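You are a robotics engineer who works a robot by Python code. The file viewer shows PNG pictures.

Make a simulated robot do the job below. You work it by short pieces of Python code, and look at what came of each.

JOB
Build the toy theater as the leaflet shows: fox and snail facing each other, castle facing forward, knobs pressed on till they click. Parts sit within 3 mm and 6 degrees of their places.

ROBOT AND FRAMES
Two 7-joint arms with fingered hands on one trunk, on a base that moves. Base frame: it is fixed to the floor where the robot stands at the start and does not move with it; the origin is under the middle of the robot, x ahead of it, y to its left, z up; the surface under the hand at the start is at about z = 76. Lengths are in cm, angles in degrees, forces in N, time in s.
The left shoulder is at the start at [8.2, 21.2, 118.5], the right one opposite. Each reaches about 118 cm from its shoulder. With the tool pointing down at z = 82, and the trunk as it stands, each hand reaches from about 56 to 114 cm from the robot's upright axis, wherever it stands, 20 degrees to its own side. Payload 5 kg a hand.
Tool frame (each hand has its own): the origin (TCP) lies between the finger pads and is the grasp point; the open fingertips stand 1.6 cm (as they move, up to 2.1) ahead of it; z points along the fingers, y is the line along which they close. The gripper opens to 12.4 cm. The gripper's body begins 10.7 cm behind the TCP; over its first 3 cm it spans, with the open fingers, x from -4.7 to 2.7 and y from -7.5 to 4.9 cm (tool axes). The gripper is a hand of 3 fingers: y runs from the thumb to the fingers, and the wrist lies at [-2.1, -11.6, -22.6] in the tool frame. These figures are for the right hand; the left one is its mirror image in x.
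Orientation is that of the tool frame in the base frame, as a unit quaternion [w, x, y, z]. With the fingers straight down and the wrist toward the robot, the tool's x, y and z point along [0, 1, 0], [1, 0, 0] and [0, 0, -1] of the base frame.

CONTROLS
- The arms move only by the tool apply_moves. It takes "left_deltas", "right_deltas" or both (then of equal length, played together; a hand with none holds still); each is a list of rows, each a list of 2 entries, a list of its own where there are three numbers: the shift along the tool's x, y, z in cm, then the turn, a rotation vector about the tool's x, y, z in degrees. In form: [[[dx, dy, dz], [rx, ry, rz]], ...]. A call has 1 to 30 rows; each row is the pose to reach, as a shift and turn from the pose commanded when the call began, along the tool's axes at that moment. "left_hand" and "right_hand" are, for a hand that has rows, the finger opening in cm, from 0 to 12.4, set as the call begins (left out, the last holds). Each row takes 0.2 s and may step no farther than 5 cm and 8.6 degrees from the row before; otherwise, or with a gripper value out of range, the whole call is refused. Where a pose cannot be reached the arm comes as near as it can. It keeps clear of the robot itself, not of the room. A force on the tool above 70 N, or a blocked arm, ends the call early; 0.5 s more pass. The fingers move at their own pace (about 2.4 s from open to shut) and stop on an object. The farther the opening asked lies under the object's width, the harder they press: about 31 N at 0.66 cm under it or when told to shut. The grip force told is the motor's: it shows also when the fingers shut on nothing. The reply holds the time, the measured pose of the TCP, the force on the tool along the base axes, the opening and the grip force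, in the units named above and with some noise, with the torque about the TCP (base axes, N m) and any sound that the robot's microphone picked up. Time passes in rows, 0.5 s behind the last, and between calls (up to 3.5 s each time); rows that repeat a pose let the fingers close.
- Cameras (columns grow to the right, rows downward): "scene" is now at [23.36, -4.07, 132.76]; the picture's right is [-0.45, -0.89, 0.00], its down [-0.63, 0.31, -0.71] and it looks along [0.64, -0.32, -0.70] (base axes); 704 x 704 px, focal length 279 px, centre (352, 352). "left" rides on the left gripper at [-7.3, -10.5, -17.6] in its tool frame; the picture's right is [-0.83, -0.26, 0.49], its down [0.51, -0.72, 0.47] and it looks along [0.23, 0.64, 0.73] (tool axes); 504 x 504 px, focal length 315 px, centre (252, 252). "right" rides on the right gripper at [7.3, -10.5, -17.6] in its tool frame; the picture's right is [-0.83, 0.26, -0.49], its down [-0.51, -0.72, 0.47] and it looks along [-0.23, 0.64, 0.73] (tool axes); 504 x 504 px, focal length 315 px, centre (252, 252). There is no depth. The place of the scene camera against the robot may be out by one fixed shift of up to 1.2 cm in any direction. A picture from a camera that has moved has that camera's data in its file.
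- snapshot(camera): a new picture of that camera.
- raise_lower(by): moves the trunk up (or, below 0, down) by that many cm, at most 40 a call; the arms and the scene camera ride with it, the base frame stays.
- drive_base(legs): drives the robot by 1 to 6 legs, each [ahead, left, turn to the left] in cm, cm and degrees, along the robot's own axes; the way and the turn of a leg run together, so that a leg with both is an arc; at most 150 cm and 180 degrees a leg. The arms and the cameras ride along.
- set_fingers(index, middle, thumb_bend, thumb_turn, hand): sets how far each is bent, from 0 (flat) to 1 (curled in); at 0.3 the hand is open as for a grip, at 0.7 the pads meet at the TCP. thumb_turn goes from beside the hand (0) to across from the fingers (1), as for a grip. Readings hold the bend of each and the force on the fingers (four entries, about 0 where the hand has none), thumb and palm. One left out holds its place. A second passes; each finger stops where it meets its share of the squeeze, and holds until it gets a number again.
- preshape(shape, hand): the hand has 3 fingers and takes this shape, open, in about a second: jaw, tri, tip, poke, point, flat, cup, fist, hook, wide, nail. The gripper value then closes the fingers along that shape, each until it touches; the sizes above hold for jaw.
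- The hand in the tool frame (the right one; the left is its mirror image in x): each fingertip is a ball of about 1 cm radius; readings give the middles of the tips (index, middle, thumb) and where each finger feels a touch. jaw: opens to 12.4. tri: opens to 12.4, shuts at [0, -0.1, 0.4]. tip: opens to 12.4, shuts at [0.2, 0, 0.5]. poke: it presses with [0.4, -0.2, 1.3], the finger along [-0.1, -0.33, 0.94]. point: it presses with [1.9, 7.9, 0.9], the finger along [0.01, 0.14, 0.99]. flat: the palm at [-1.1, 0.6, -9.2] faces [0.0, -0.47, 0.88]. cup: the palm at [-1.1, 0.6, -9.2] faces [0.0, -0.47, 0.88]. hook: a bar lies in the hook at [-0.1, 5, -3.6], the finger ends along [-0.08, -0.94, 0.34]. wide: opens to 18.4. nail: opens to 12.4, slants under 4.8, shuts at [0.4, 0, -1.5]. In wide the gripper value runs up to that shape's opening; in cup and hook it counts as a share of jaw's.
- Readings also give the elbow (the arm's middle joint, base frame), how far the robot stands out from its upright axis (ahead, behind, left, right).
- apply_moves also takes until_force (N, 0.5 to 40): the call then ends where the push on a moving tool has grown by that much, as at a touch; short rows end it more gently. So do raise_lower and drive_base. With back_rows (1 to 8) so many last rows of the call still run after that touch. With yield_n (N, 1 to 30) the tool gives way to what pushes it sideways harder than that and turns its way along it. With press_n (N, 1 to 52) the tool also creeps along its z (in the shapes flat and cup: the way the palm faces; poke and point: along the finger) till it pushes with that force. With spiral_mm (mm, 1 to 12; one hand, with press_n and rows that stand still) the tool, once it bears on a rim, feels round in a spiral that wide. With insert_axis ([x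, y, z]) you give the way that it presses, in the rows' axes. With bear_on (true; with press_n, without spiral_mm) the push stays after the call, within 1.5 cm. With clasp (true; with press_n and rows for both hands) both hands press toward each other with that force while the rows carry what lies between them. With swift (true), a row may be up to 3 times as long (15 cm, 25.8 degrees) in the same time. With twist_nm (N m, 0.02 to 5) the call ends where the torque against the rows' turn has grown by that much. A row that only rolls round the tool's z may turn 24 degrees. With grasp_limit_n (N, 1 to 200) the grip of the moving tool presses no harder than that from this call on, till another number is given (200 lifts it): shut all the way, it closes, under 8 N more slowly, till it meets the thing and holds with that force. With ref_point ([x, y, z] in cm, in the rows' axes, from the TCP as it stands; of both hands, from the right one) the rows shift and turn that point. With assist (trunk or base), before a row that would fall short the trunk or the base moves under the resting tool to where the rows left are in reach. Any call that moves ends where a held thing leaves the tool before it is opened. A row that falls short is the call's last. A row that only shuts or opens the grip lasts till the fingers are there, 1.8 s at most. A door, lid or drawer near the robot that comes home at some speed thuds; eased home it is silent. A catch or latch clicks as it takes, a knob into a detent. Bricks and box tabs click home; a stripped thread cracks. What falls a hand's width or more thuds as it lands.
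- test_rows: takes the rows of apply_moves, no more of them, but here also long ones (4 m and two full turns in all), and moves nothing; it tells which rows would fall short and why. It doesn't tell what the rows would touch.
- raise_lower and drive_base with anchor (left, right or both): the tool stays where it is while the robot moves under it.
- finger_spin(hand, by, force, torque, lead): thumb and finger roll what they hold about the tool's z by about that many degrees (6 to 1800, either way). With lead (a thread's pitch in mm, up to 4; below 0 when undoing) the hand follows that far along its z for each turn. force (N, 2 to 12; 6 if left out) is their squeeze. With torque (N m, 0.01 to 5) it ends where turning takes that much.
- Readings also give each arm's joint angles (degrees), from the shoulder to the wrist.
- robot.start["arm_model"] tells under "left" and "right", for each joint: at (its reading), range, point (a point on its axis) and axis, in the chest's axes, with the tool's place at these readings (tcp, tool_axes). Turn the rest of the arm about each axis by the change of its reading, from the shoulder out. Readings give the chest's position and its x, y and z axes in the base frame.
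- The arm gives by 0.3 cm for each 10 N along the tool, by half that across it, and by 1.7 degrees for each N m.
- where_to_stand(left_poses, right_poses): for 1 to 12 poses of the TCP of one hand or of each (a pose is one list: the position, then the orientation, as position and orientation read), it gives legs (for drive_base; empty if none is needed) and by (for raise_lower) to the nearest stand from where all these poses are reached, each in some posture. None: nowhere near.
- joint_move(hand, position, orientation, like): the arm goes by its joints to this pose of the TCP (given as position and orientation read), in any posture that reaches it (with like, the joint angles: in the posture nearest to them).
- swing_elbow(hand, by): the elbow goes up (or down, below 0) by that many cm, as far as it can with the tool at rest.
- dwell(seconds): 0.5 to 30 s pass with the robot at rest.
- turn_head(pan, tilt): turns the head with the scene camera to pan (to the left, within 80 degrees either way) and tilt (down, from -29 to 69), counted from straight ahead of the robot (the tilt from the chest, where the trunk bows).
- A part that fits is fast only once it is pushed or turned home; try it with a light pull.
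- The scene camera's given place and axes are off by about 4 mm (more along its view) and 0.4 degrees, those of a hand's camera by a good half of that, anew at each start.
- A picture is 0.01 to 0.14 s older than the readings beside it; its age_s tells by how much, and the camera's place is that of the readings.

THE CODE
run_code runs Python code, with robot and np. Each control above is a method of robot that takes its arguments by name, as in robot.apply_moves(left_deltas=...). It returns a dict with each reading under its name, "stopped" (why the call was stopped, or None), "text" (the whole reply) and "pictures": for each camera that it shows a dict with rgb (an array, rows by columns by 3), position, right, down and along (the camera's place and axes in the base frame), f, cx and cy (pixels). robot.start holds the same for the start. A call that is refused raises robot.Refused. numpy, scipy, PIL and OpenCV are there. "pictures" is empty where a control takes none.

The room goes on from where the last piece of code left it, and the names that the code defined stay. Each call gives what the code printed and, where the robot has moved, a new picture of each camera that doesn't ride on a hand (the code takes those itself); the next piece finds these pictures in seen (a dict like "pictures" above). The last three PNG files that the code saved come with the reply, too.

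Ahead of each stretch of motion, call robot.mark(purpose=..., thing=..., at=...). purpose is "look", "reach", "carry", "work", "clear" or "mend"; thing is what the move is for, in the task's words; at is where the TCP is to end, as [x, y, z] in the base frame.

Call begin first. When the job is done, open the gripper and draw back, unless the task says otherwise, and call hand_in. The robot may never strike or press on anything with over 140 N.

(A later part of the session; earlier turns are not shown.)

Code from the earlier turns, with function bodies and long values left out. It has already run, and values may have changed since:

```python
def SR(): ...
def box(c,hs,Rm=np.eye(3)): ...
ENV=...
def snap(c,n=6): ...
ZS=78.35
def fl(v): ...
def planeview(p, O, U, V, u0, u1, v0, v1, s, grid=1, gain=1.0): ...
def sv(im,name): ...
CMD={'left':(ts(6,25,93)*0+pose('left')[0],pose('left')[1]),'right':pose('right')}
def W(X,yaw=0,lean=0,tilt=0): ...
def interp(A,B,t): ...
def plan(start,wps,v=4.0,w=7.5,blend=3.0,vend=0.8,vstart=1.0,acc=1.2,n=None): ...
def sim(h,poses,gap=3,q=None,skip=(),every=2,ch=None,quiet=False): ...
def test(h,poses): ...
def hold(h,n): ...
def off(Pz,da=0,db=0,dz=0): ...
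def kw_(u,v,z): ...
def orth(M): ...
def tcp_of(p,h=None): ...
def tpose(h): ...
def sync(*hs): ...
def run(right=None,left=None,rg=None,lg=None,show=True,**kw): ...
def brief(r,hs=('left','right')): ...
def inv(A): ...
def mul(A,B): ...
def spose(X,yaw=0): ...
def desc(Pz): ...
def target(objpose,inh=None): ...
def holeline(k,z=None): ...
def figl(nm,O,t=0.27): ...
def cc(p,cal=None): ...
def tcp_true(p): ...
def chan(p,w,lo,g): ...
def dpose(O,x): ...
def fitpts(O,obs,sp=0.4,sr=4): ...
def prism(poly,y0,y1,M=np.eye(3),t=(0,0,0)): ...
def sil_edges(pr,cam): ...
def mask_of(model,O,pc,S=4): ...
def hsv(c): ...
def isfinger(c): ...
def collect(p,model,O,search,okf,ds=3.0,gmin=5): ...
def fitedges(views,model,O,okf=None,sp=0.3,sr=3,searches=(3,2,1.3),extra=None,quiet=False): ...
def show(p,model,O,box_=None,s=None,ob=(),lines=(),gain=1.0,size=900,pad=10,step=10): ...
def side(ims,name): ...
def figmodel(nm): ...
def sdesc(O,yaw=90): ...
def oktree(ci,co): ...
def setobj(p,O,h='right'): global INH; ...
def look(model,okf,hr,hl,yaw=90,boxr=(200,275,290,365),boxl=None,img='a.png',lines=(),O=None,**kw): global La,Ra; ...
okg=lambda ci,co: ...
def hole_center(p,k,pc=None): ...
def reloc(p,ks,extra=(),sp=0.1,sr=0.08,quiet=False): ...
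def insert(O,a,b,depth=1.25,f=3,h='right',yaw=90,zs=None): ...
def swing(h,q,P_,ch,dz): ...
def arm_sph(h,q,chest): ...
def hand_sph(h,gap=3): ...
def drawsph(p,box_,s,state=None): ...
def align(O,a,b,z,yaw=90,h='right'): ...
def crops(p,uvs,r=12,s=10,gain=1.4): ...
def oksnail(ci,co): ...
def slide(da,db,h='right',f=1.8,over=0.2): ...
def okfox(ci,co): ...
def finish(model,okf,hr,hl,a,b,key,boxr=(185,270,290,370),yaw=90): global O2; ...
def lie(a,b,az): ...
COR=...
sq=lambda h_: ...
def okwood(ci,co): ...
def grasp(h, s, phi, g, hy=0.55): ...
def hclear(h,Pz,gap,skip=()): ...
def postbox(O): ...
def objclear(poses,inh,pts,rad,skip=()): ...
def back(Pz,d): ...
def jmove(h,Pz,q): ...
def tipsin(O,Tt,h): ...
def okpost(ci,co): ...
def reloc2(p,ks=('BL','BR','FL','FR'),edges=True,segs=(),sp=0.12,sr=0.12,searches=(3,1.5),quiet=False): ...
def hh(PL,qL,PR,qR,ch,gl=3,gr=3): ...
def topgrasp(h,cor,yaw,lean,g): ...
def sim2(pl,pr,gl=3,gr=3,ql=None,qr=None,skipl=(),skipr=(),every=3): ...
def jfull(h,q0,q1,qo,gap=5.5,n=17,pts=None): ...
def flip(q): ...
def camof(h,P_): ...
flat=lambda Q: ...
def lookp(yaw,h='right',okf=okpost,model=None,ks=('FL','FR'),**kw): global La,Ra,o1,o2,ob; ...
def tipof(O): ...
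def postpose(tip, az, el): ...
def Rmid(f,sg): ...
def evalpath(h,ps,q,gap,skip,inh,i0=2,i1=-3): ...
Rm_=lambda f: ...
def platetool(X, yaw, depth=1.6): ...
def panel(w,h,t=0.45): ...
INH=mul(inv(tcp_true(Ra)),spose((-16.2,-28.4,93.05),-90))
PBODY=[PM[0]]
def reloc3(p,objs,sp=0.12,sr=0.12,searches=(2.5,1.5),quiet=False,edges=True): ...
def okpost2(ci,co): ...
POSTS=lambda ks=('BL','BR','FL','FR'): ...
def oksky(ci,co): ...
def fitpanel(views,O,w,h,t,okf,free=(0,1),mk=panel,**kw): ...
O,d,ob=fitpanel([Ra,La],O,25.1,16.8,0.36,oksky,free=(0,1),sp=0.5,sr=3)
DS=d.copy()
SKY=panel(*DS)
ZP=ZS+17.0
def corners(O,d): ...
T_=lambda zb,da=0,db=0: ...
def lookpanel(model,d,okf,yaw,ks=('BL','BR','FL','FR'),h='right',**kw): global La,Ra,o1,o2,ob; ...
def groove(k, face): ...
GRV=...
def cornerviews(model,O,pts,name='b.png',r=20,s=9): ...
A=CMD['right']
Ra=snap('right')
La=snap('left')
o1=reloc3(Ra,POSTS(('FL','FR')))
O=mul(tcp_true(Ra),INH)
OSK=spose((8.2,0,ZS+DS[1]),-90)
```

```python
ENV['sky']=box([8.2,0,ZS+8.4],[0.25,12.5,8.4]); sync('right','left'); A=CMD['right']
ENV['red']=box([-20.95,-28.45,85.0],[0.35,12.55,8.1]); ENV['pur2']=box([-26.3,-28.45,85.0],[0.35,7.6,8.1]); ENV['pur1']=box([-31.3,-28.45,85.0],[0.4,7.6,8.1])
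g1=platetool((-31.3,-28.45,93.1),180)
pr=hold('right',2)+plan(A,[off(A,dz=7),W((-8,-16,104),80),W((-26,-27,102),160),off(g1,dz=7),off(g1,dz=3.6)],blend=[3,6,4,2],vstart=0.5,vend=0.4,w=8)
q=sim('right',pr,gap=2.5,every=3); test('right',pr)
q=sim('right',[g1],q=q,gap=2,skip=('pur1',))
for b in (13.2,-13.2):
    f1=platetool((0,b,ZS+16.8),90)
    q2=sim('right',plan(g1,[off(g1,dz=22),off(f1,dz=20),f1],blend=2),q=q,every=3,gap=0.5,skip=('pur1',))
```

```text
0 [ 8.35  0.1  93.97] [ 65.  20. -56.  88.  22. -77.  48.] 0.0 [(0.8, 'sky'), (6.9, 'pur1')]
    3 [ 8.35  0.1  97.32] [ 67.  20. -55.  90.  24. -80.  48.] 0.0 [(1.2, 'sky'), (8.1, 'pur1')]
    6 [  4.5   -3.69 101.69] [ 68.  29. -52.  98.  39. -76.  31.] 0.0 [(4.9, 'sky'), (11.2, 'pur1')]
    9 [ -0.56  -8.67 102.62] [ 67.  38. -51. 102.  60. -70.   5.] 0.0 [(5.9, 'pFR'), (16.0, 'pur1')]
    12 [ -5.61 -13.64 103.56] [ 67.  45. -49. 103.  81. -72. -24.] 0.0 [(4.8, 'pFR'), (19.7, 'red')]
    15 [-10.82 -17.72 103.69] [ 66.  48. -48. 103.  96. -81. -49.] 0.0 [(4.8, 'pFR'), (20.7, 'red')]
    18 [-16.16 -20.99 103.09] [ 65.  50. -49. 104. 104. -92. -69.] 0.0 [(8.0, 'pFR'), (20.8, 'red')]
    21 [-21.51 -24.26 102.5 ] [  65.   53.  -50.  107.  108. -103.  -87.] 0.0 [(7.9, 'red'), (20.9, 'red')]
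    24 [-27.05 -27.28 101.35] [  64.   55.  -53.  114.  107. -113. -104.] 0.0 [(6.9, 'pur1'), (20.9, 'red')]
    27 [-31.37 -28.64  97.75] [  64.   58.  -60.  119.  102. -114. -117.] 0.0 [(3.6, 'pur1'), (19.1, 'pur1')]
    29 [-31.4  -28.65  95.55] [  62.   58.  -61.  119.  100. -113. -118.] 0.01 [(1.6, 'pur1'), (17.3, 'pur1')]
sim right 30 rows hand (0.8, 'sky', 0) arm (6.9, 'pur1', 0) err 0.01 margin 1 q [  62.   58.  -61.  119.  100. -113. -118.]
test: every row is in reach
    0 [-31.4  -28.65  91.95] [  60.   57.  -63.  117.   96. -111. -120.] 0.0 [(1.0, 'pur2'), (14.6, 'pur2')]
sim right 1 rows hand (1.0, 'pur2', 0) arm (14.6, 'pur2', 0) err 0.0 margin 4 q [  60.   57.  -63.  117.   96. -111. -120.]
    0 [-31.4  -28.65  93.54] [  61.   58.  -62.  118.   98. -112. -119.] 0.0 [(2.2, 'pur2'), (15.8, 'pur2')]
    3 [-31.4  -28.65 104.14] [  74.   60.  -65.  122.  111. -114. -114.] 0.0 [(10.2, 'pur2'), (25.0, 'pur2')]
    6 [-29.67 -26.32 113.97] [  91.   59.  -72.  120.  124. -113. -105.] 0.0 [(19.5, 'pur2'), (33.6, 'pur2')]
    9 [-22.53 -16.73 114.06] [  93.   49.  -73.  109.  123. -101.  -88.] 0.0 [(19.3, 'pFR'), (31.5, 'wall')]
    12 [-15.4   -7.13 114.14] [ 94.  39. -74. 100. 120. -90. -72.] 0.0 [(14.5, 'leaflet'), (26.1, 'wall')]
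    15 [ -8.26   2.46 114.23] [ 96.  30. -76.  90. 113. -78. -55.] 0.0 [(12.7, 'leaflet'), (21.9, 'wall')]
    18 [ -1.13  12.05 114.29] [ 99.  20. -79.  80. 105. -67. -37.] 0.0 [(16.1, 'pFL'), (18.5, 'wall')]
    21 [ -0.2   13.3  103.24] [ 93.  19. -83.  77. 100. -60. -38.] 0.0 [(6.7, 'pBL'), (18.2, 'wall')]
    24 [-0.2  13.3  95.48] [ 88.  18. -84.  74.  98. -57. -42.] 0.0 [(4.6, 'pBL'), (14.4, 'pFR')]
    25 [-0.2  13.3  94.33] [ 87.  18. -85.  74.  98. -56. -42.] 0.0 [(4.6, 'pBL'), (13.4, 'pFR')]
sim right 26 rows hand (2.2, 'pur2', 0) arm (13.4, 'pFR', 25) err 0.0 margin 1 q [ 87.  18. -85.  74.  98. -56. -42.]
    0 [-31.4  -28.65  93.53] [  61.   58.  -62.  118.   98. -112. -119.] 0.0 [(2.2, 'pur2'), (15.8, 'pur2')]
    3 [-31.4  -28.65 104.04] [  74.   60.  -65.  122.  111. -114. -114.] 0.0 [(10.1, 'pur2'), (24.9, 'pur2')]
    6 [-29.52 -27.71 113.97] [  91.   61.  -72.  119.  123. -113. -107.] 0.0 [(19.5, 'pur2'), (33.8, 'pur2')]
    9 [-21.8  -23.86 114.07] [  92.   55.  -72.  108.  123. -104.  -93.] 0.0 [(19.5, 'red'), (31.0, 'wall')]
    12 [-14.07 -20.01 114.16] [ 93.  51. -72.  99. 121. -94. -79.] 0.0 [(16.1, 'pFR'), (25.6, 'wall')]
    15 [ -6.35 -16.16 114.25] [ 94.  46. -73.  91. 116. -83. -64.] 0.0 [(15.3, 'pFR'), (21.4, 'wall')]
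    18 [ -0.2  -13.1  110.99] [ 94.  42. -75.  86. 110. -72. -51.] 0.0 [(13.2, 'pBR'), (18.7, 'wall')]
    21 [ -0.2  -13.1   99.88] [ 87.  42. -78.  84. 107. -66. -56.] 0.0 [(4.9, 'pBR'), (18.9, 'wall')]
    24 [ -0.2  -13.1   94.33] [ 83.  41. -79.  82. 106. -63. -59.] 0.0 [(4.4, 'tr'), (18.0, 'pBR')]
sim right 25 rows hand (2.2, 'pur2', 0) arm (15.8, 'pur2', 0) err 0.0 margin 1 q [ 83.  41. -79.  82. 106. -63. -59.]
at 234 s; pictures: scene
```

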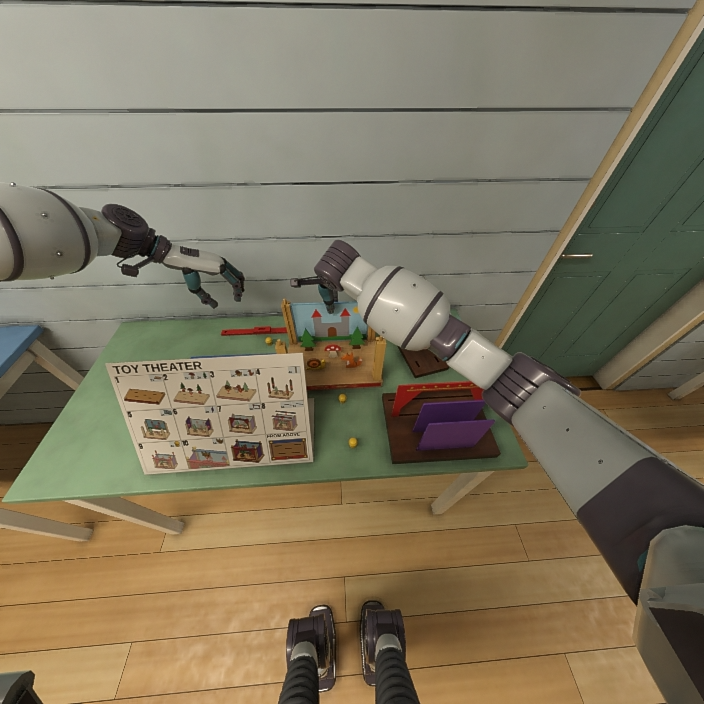

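```python
robot.mark(purpose='reach',thing='side wall',at=fl(g1[0]))
r=run(right=pr,rg=2.2)
Ra=snap('right');La=snap('left');o2=reloc3(La,POSTS())
for k,yw in (('FL',0),('BL',-90),('BR',180),('FR',90)):
    O2,ob=fitedges([La],PBODY,COR[k],okpost2,sp=0.03,sr=1.5,quiet=True); print(k,sdesc(O2,yw),len(ob))
PUR=panel(15.08,14.7,0.36); OP=spose((-31.3,-28.45,93.1),90)
side([show(Ra,PUR,OP,(0,0,504,504),2,(),step=50)],'a.png')
sv(planeview(Ra,(0,0,93.1),(0,-1,0),(1,0,0),18,39,-34,-19,55,grid=1,gain=1.3),'b.png')
```

```text
right at [-31.76 -28.71  95.49] err [-0.36 -0.06 -0.06] rot [-0.3   0.12 -0.07]
t 241.8 stopped: None
  right F [-0.37  0.2   0.4 ] T [ 0.02 -0.   -0.01] gap 2.24 grip 0.0 [0.1, 0.0, 0.1, 0.0, 0.0, 0.0] tips [[0.79, 1.98, 0.5], [-1.51, 2.06, 0.5], [-0.03, -2.2, 0.27]] touch None
     q [73.8, 60.4, -75.5, 118.8, 103.1, -106.2, -119.3] [(1.4, 'pur1'), (19.0, 'pur2')]
reloc3 left n 40 160 [ 0.07 -0.16 -0.03] [ 0.02 -0.12  0.09] rms 0.2
FL (array([-8.19, 13.2 , 78.68]), array([-0.02,  0.06,  1.36])) 37
BL (array([ 8.21, 13.21, 78.67]), array([-0.44, -0.18,  2.77])) 60
BR (array([  8.2 , -13.2 ,  78.68]), array([0.66, 0.02, 2.01])) 21
FR (array([ -8.21, -13.2 ,  78.68]), array([ 0.71, -0.3 , -2.91])) 44
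at 242 s; pictures: scene, a.png, b.png
```

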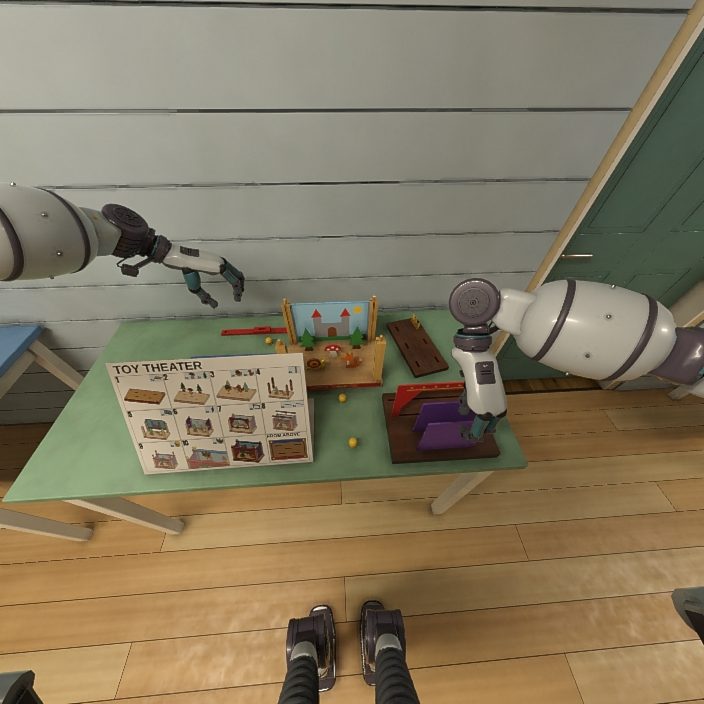

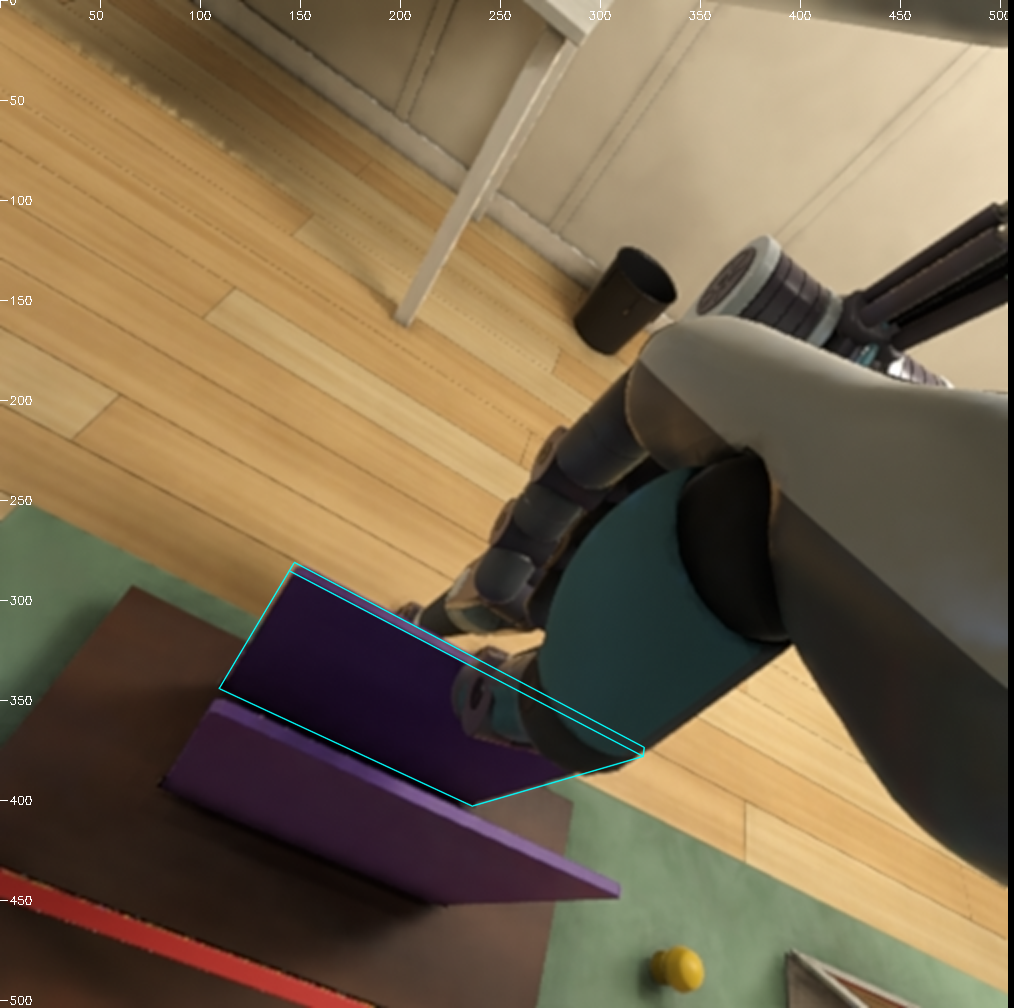

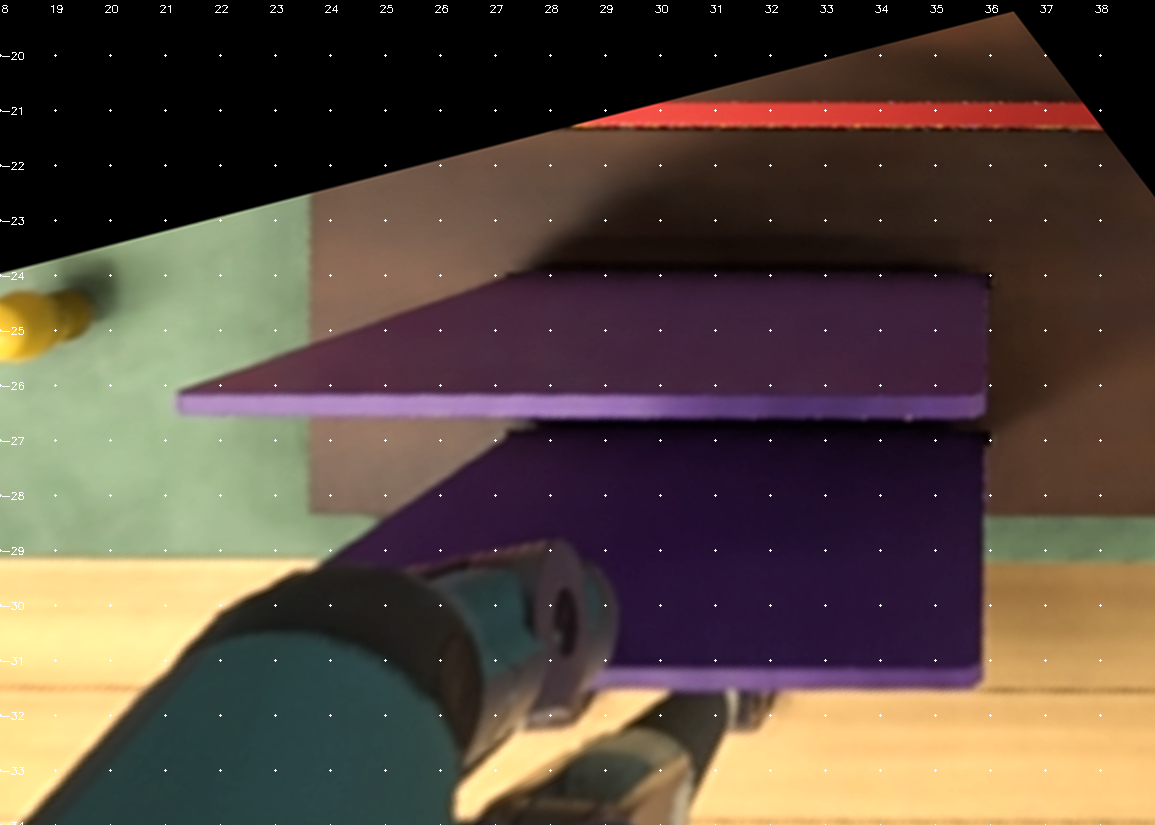

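```python
g1=off(platetool((-31.4,-28.5,92.85),180),db=0.15); sync('right')
r=run(right=plan(CMD['right'],[off(g1,dz=2.8),g1],v=0.8,blend=0.4,vend=0.2,vstart=0.4),until_force=3)
if not r['stopped']:
    r=run(right=hold('right',4),rg=0,grasp_limit_n=11)
Ra=snap('right'); print(desc(tcp_true(Ra)))
sv(planeview(Ra,(0,0,92.85),(0,-1,0),(1,0,0),18,39,-34,-19,55,grid=1,gain=1.3),'b.png')
```

```text
right at [-31.13 -28.52  91.87] err [0.37 0.03 0.17] rot [-0.18 -0.4  -0.04]
t 243.8 stopped: None
  right F [ 0.22 -0.77 -1.3 ] T [-0.01  0.02  0.01] gap 2.24 grip 0.0 [0.0, 0.0, 0.1, 0.0, 0.0, 0.1] tips [[0.79, 1.98, 0.5], [-1.51, 2.06, 0.5], [-0.03, -2.2, 0.27]] touch None
     q [72.4, 59.3, -77.8, 116.5, 99.7, -103.6, -121.3] [(0.6, 'pur1'), (16.1, 'red')]
right at [-31.14 -28.52  91.88] err [-0.01 -0.    0.  ] rot [ 0.03 -0.01  0.05]
t 245.6 stopped: None
  right F [ 0.07 -0.07  0.17] T [0.01 0.01 0.03] gap 0.07 grip 10.7 [5.0, 5.2, 0.0, 0.1, 10.0, 0.0] tips [[0.86, 0.78, 0.37], [-1.61, 0.85, 0.46], [0.02, -1.17, 0.36]] touch [[0.91, 0.16, 0.46], [-1.56, 0.12, 0.53], [0.04, -0.26, 0.28]]
     q [72.3, 59.3, -77.8, 116.5, 99.6, -103.6, -121.4] [(-0.4, 'pur1'), (16.0, 'red')]
(array([-31.14, -28.52,  91.88]), array([-127.16,  127.14,   -0.63]))
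at 246 s; pictures: scene, b.png
```

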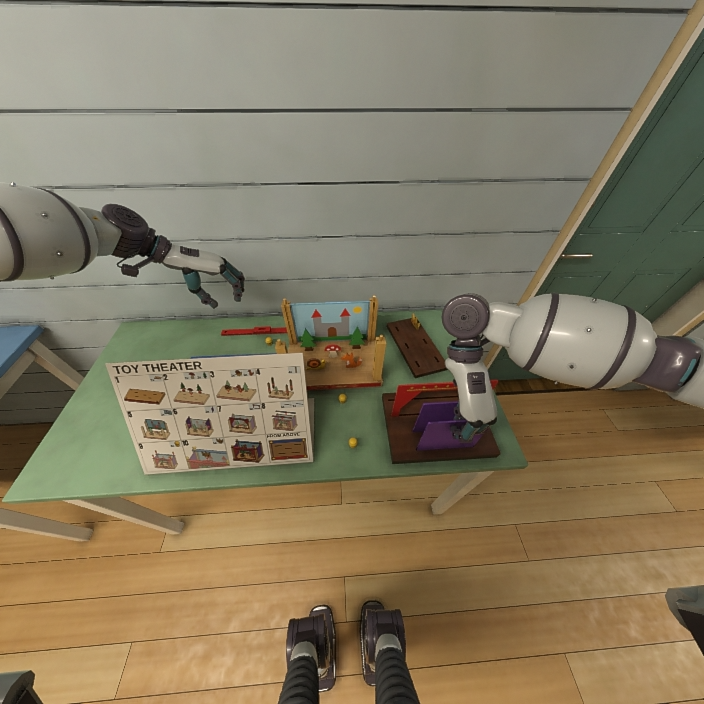

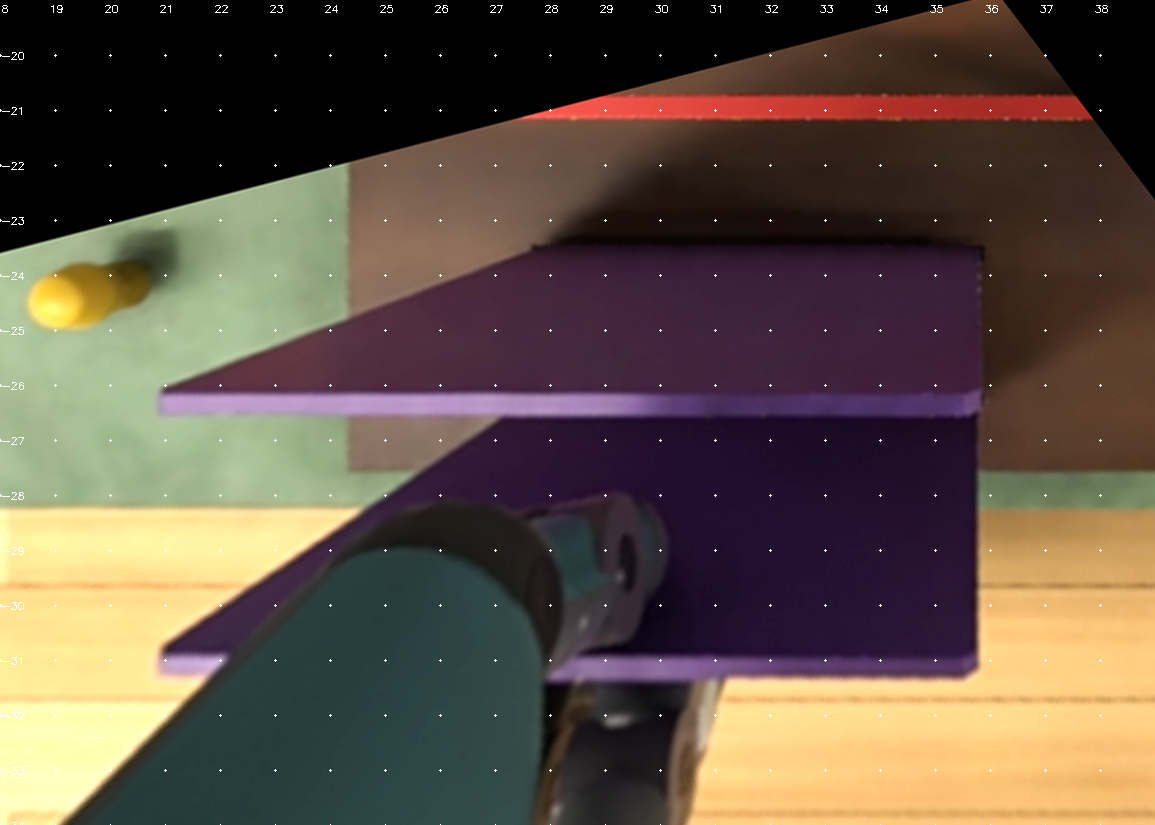

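```python
INH=mul(inv(tcp_true(Ra)),spose((-31.05,-28.35,92.85),90)); sync('right'); A=CMD['right']; ENV.pop('pur1')
DP=np.array([14.95,16.6,0.36]); PUR=panel(*DP)
hv=target(spose((0,-13.2,98.8+DP[1]),0)); print(desc(hv), SR().T@hv[1])
pr=plan(A,[off(A,dz=19),(off(A,dz=23.2,da=6,db=3)[0],interp(A,hv,0.15)[1]),hv],v=3.2,w=6.5,blend=2.0,vstart=0.5,vend=0.4,acc=0.7)
sim('right',pr,gap=0.5,quiet=True)
PP=lambda d:[[x,0,-d[1]] for x in np.linspace(-d[0]/2,d[0]/2,17)]
print(objclear(pr[7:],INH,PP(DP),0.25), len(pr)); test('right',pr)
robot.mark(purpose='carry',thing='side wall',at=fl(off(hv,dz=-20)[0]))
r=run(right=pr)
Ra=snap('right');La=snap('left');o1=reloc3(Ra,POSTS());o2=reloc3(La,POSTS())
O=mul(tcp_true(Ra),INH)
side([show(Ra,PUR,O,(0,100,404,504),2,o1,lines=GRV,step=50),show(La,PUR,O,(200,0,450,250),3,o2,lines=GRV,step=50)],'a.png')
```

```text
(array([ -0.17, -13.11, 114.43]), array([   0.01, -179.84,    0.65])) [[-1.   -0.   -0.  ]
 [-0.    1.   -0.01]
 [ 0.   -0.01 -1.  ]]
sim right 25 rows hand (1.6, 'pur2', 0) arm (16.9, 'pur2', 0) err 0.01 margin 1 q [ 94.  42. -72.  86. 109. -76. -49.]
(1.1, 'pBR', 16) 25
test: every row is in reach
right at [ -0.3  -13.08 114.32] err [-0.13  0.03 -0.11] rot [-0.03  0.03  0.17]
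t 251.3 stopped: None
  right F [-0.54  0.05 -0.9 ] T [0.01 0.06 0.  ] gap 0.07 grip 10.8 [5.2, 4.4, 0.1, 0.0, 9.6, 0.0] tips [[0.78, 0.92, 0.47], [-1.57, 0.63, 0.47], [0.02, -1.17, 0.36]] touch [[0.94, 0.18, 0.43], [-1.45, -0.14, 0.46], [-0.13, -0.44, 0.29]]
     q [97.5, 42.4, -76.9, 85.8, 111.9, -73.6, -49.6] [(16.4, 'pBR'), (18.6, 'wall')]
reloc3 right n 51 41 [-0.06 -0.02 -0.02] [-0.01 -0.    0.06] rms 0.18
reloc3 left n 38 156 [ 0.01 -0.04  0.03] [ 0.03 -0.09  0.02] rms 0.18
at 251 s; pictures: scene, a.png
```

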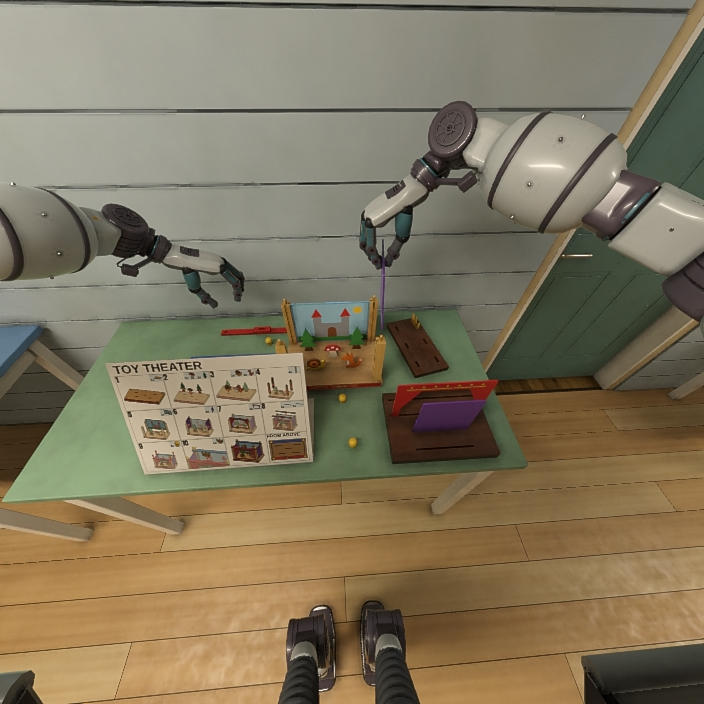

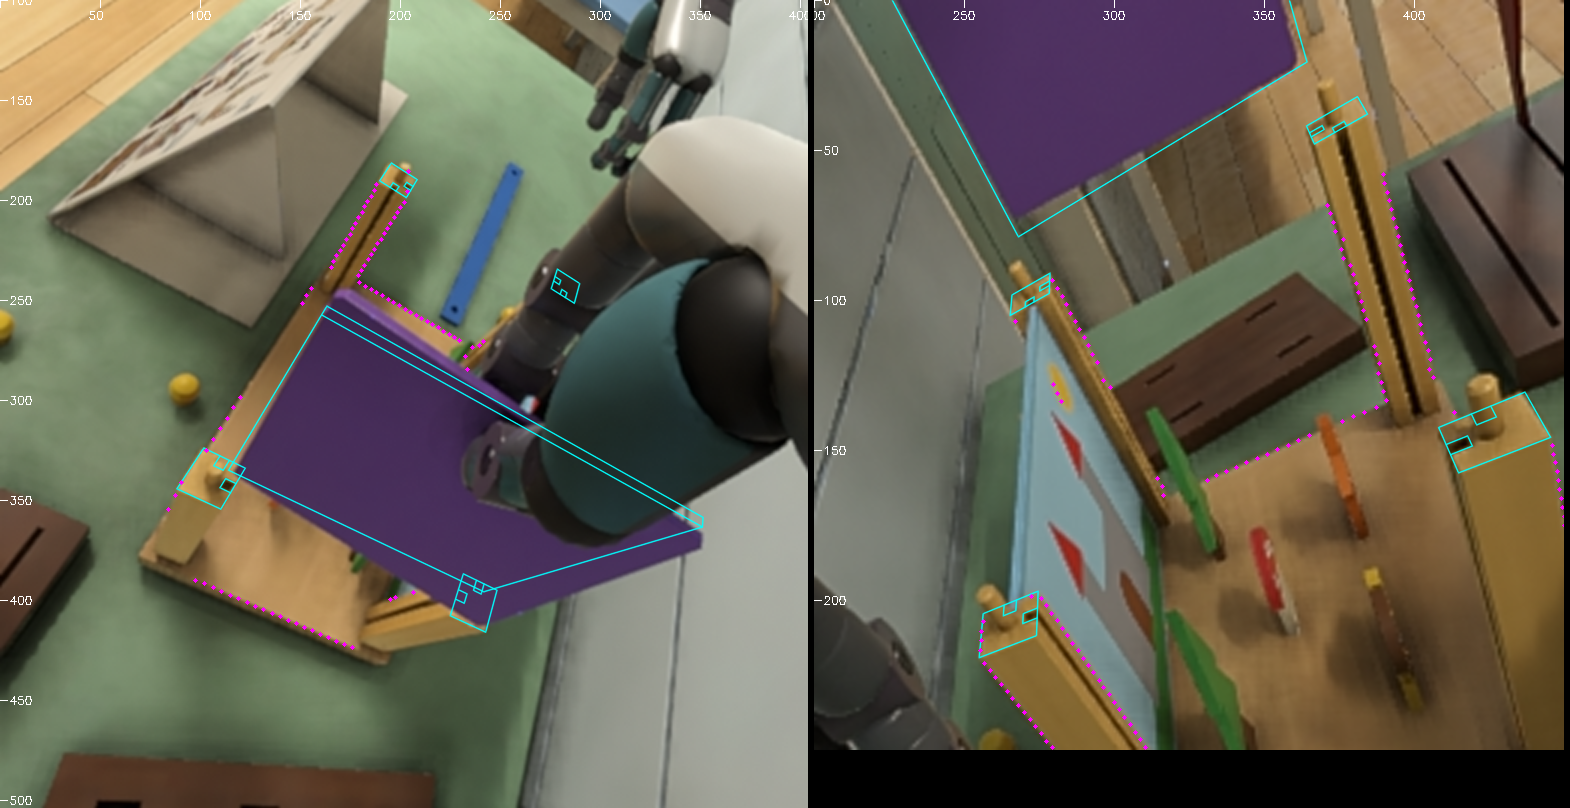

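```python
w_,h_=DP[:2]
O=fitpts(O,[(Ra,(-w_/2,-0.2,0),(166,247)),(Ra,(w_/2,-0.2,0),(351,373)),(Ra,(w_/2,-0.2,-h_),(245,412)),(Ra,(-w_/2,-0.2,-h_),(119,342)),(La,(-w_/2,0.2,-h_),(361,21)),(La,(w_/2,0.2,-h_),(268,74))],sp=1,sr=8); print(sdesc(O,0))
def okpur(ci,co):
    h,s,v=hsv(ci); ho,so_,vo=hsv(co); return 255<h<310 and s>0.25 and not (245<ho<330 and so_>0.2) and not isfinger(co)
d=DP.copy()
for i in range(2): O,d,ob=fitpanel([Ra,La],O,*d,okpur,free=(0,1),sp=0.5,sr=3)
print(sdesc(O,0)); PUR=panel(*d); print(corners(O,d))
Sa=snap('scene'); o3=reloc3(Sa,POSTS(),sp=0.5,sr=0.4,searches=(3,1.5))
side([show(Ra,PUR,O,(80,220,380,440),3,ob,lines=GRV,step=50),show(La,PUR,O,(220,0,400,120),4,ob,lines=GRV,step=50)],'a.png')
side([show(Sa,PUR,O,(345,230,415,395),6,o3,lines=GRV)],'b.png')
```

```text
pts res [-0.6  1.7  2.4 -1.4 -3.   1.2 -1.8 -2.9 -0.2  2.3 -2.9 -0.5]
(array([ -0.26, -13.14, 115.39]), array([-3.35, -1.79, -5.64]))
fit n [130, 23] rms px 0.25 moved [ 0.06  0.07 -0.01 -0.42  0.8  -1.09] sd [0.01 0.01 0.01 0.04 0.06 0.06]
dims [14.89 16.76  0.36] sd [0.04 0.06] rms 0.22
fit n [128, 23] rms px 0.22 moved [ 0.   -0.    0.    0.01 -0.01  0.01] sd [0.01 0.01 0.01 0.03 0.06 0.06]
dims [14.88 16.78  0.36] sd [0.04 0.06] rms 0.22
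(array([ -0.23, -13.17, 115.54]), array([-3.29, -0.99, -6.63]))
[[ -7.39 -13.29  98.64]
 [  7.39 -15.    98.95]]
reloc3 scene n 4 46 [ 0.36 -1.02 -0.01] [-0.05 -0.16  0.21] rms 0.21
at 251 s; pictures: a.png, b.png
```

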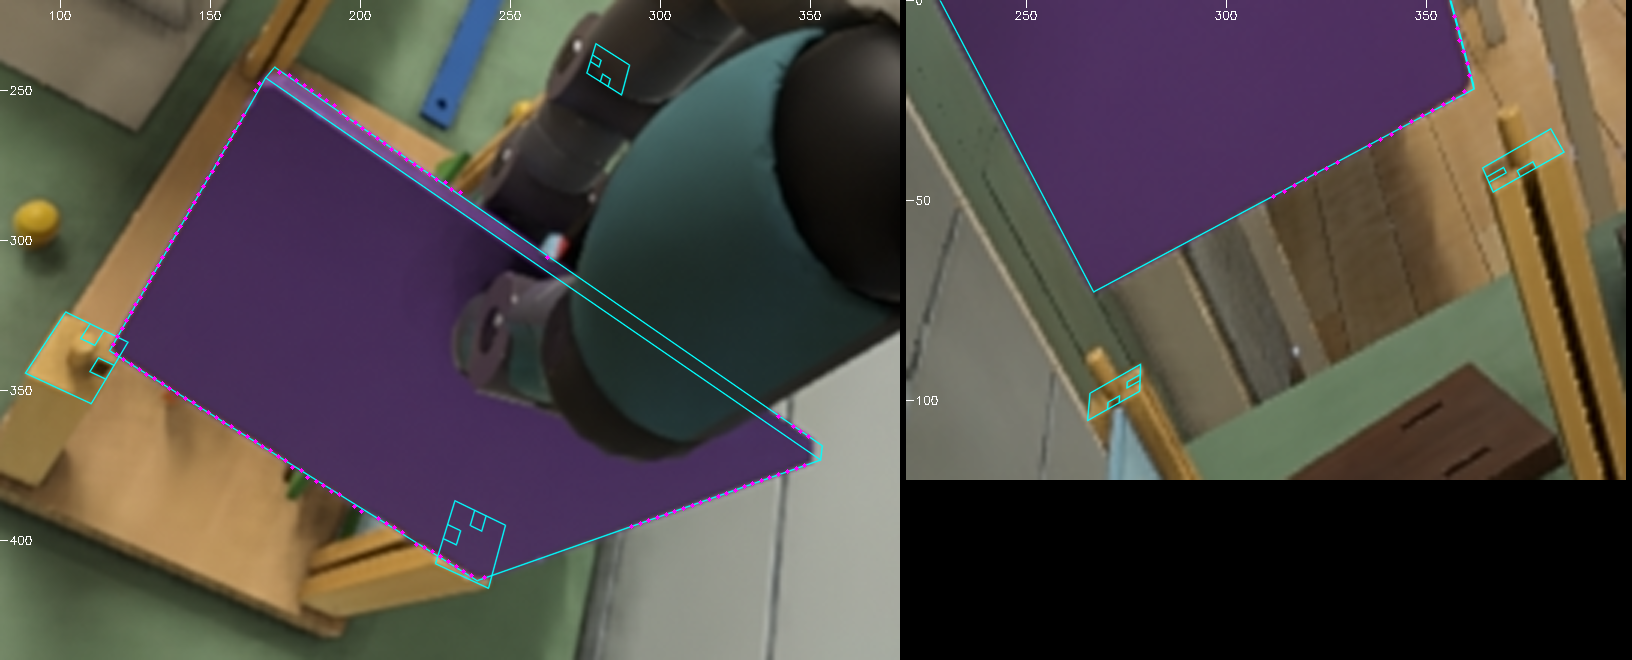

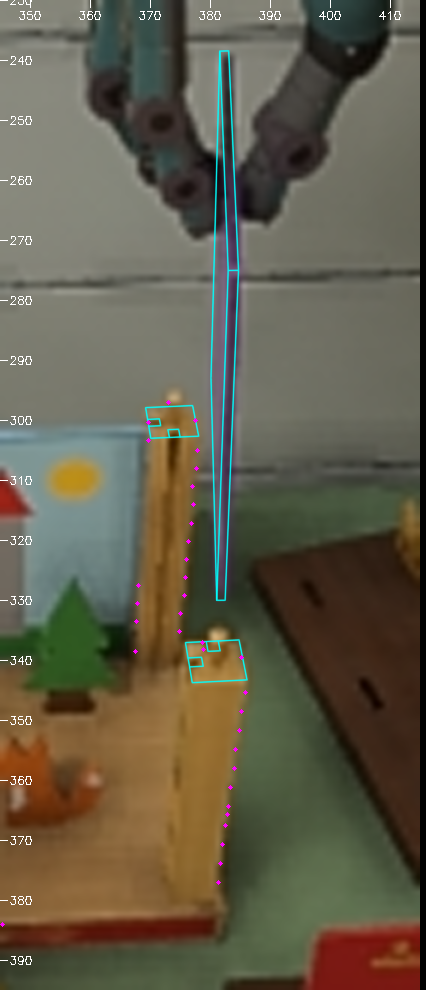

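```python
def okpur(ci,co):
    h,s,v=hsv(ci); ho,so_,vo=hsv(co); return 255<h<310 and s>0.25 and not (245<ho<330 and so_>0.2) and not (165<ho<215 and so_>0.2) and vo>0.15
for i in range(2): O,d,ob=fitpanel([Ra,La],O,*d,okpur,free=(0,1),sp=0.5,sr=3)
DP=d.copy(); PUR=panel(*DP); print(sdesc(O,0),corners(O,DP))
setobj(Ra,O)
TW=lambda zb,b0,da=0,db=0: target(spose((da,b0+db,zb+DP[1]),0))
r=run(right=plan(CMD['right'],[TW(98.3,-13.2),TW(96.05,-13.2)],v=0.8,w=2.5,blend=0.3,vend=0.15,vstart=0.4))
O=lookpanel(PUR,DP,okpur,0,sp=0.3,sr=1.5)
cornerviews(PUR,O,[(7.5,-13.2,ZP),(-7.5,-13.2,ZP)])
```

```text
fit n [152, 66] rms px 0.3 moved [ 0.01  0.01 -0.01 -0.01 -0.01  0.02] sd [0.01 0.01 0.01 0.03 0.05 0.05]
dims [14.99 16.66  0.36] sd [0.01 0.03] rms 0.22
fit n [151, 66] rms px 0.23 moved [ 0. -0.  0.  0.  0. -0.] sd [0.01 0.01 0.01 0.03 0.05 0.05]
dims [14.99 16.66  0.36] sd [0.01 0.03] rms 0.22
(array([ -0.15, -13.08, 115.4 ]), array([-3.61, -0.84, -6.51])) [[ -7.42 -13.29  98.64]
 [  7.48 -14.98  98.92]]
right at [ -0.11 -13.12 111.5 ] err [ 0.13  0.06 -0.1 ] rot [-0.19  0.5  -0.09]
t 253.0 stopped: None
  right F [-0.05 -0.54 -0.6 ] T [0.   0.03 0.03] gap 0.0 grip 11.1 [5.1, 4.5, 0.1, 0.0, 9.6, 0.0] tips [[0.78, 0.92, 0.47], [-1.57, 0.63, 0.47], [0.02, -1.17, 0.36]] touch [[0.94, 0.17, 0.43], [-1.54, -0.05, 0.42], [-0.04, -0.39, 0.39]]
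     q [94.4, 41.1, -75.7, 81.7, 116.2, -75.9, -59.4] [(13.7, 'pBR'), (16.9, 'wall')]
reloc3 right n 45 52 [-0.01 -0.01  0.03] [-0.08 -0.01 -0.09] rms 0.11
reloc3 left n 39 156 [-0.01 -0.04  0.03] [ 0.05 -0.11  0.01] rms 0.19
expected (array([  0.15, -13.19, 112.62]), array([-0.27,  0.5 , -0.18]))
fit n [149, 78] rms px 0.26 moved [-0.01  0.03 -0.09  0.23 -0.19  0.02] sd [0.01 0.01 0.01 0.03 0.05 0.05]
measured (array([  0.14, -13.16, 112.53]), array([-0.05,  0.31, -0.16]))
[[ -7.45 -13.15  95.91]
 [  7.55 -13.19  95.83]]
at 253 s; pictures: scene, b.png
```

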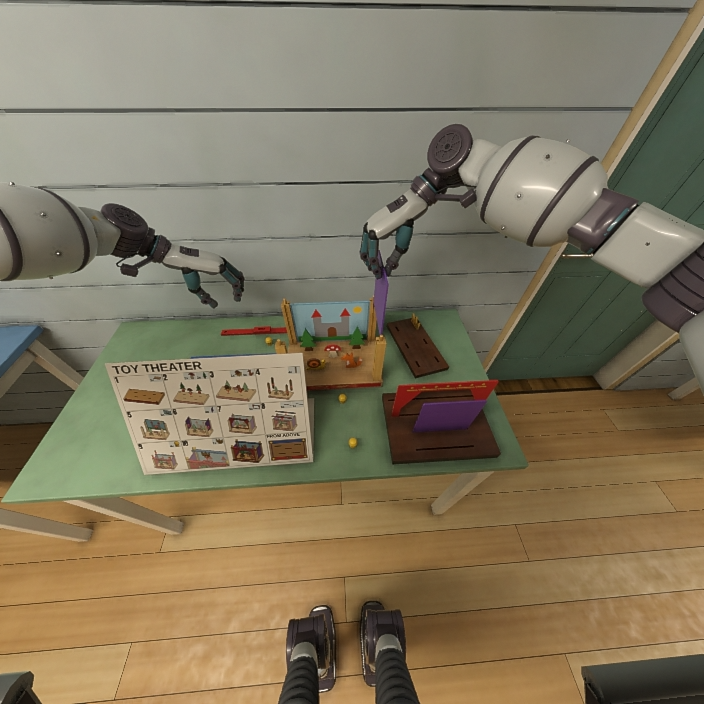

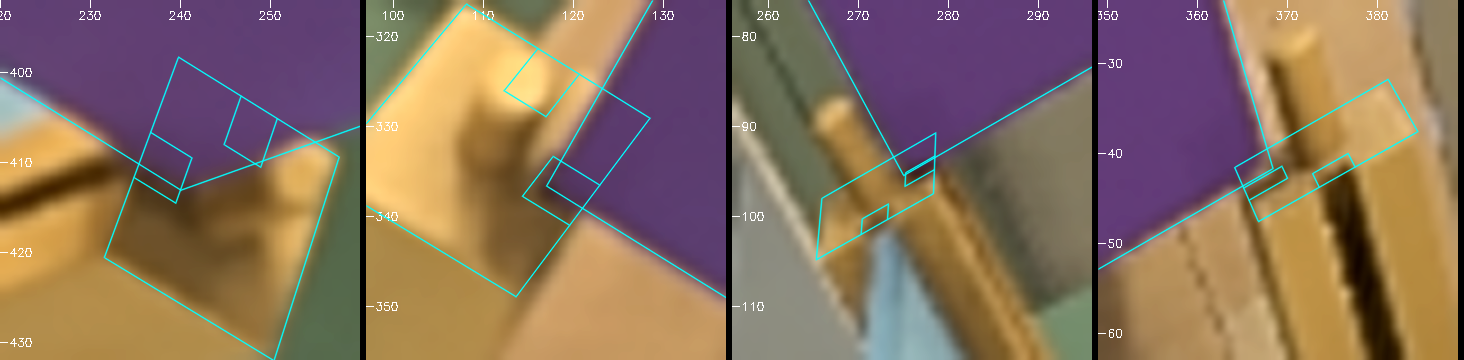

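```python
setobj(Ra,O); A=CMD['right']
r=run(right=[off(A,-0.05,-0.03,-z) for z in (0.12,0.28,0.45,0.65,0.9,1.25,1.7,2.3,3.0)],until_force=2.2)
O=lookpanel(PUR,DP,okpur,0,sp=0.3,sr=1.5)
cornerviews(PUR,O,[(7.5,-13.2,ZP),(-7.5,-13.2,ZP)])
```

```text
right at [ -0.12 -13.12 108.72] err [0.03 0.08 0.21] rot [ 0.42 -0.42  0.04]
t 255.4 stopped: None
  right F [-0.24  1.18 -0.2 ] T [-0.05  0.02 -0.01] gap 0.0 grip 11.3 [5.3, 4.4, 0.0, 0.0, 9.6, 0.0] tips [[0.78, 0.92, 0.47], [-1.57, 0.63, 0.47], [0.02, -1.17, 0.36]] touch [[0.96, 0.19, 0.37], [-1.49, -0.04, 0.36], [-0.06, -0.47, 0.36]]
     q [92.2, 41.3, -76.3, 81.7, 115.5, -73.9, -61.1] [(11.0, 'pBR'), (17.1, 'wall')]
reloc3 right n 40 53 [-0.04 -0.04 -0.06] [-0.04 -0.05 -0.15] rms 0.13
reloc3 left n 38 157 [ 0.02 -0.06  0.06] [ 0.05 -0.09  0.  ] rms 0.2
expected (array([  0.12, -13.18, 109.68]), array([ 0.34, -0.17, -0.27]))
fit n [138, 76] rms px 0.28 moved [ 0.03  0.01  0.01 -0.14  0.31  0.07] sd [0.01 0.01 0.01 0.03 0.06 0.06]
measured (array([  0.15, -13.18, 109.68]), array([ 0.2 ,  0.15, -0.2 ]))
[[ -7.39 -13.09  93.04]
 [  7.6  -13.14  93.  ]]
at 256 s; pictures: scene, b.png
```

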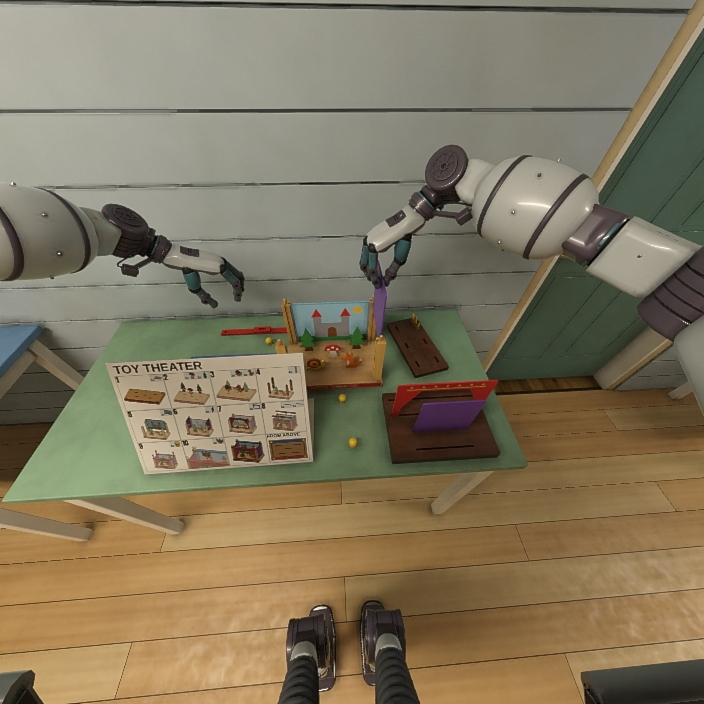

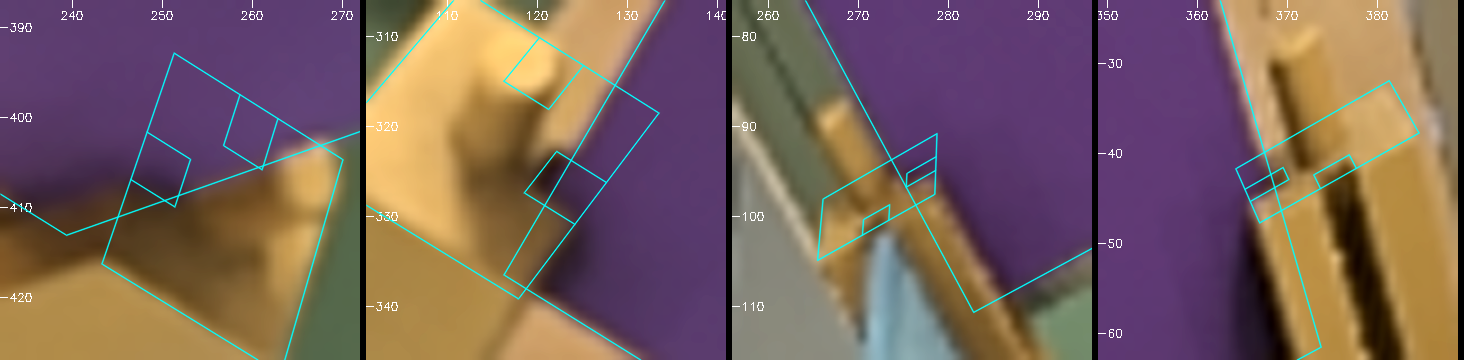

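```python
setobj(Ra,O); A=CMD['right']; H_=93.02-ZS
zs=list(np.linspace(0,H_-2,9)[1:])+[H_-1.1,H_-0.5,H_-0.1,H_+0.25,H_+0.55]
r=run(right=[off(A,-0.15,-0.06,-z) for z in zs],until_force=3.5)
Ra=snap('right');La=snap('left');o1=reloc3(Ra,POSTS());o2=reloc3(La,POSTS())
O=mul(tcp_true(Ra),INH); print(sdesc(O,0),corners(O,DP))
OW=spose((0,-13.2,ZS+DP[1]),0)
side([show(Ra,PUR,OW,(80,200,400,450),3,(),lines=GRV,step=50),show(La,PUR,OW,(250,10,420,190),4,(),lines=GRV,step=50)],'a.png')
```

```text
right at [ -0.2  -13.23  94.28] err [0.06 0.02 0.51] rot [-0.12  0.29  0.11]
t 262.2 stopped: stopped in row 13 (right hand): the force on the tool changed by as much as was asked; the commanded pose now lies on the row's line, as far along as the tool got
  * stopped in row 13 (right hand) the force on the tool changed by as much as was asked; the commanded pose now lies on the row's line, as far along as the tool got
  right F [0.81 0.44 1.1 ] T [ 0.03  0.02 -0.01] gap 0.01 grip 11.0 [5.2, 4.5, 0.0, 0.1, 9.6, 0.0] tips [[0.78, 0.92, 0.47], [-1.46, 0.71, 0.37], [0.02, -1.17, 0.36]] touch [[0.9, 0.21, 0.38], [-1.37, -0.08, 0.4], [-0.07, -0.3, 0.41]]
     q [83.6, 39.5, -78.9, 77.5, 112.8, -66.9, -68.9] [(4.5, 'pFR'), (17.6, 'pBR')]
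reloc3 right n 20 97 [-0.12 -0.04  0.06] [-0.04 -0.03  0.09] rms 0.22
reloc3 left n 24 150 [-0.   -0.07  0.04] [ 0.09 -0.09  0.05] rms 0.16
(array([ -0.06, -13.26,  95.35]), array([ 0.04,  0.4 , -0.01])) [[ -7.67 -13.25  78.75]
 [  7.32 -13.25  78.64]]
at 262 s; pictures: scene, a.png
```

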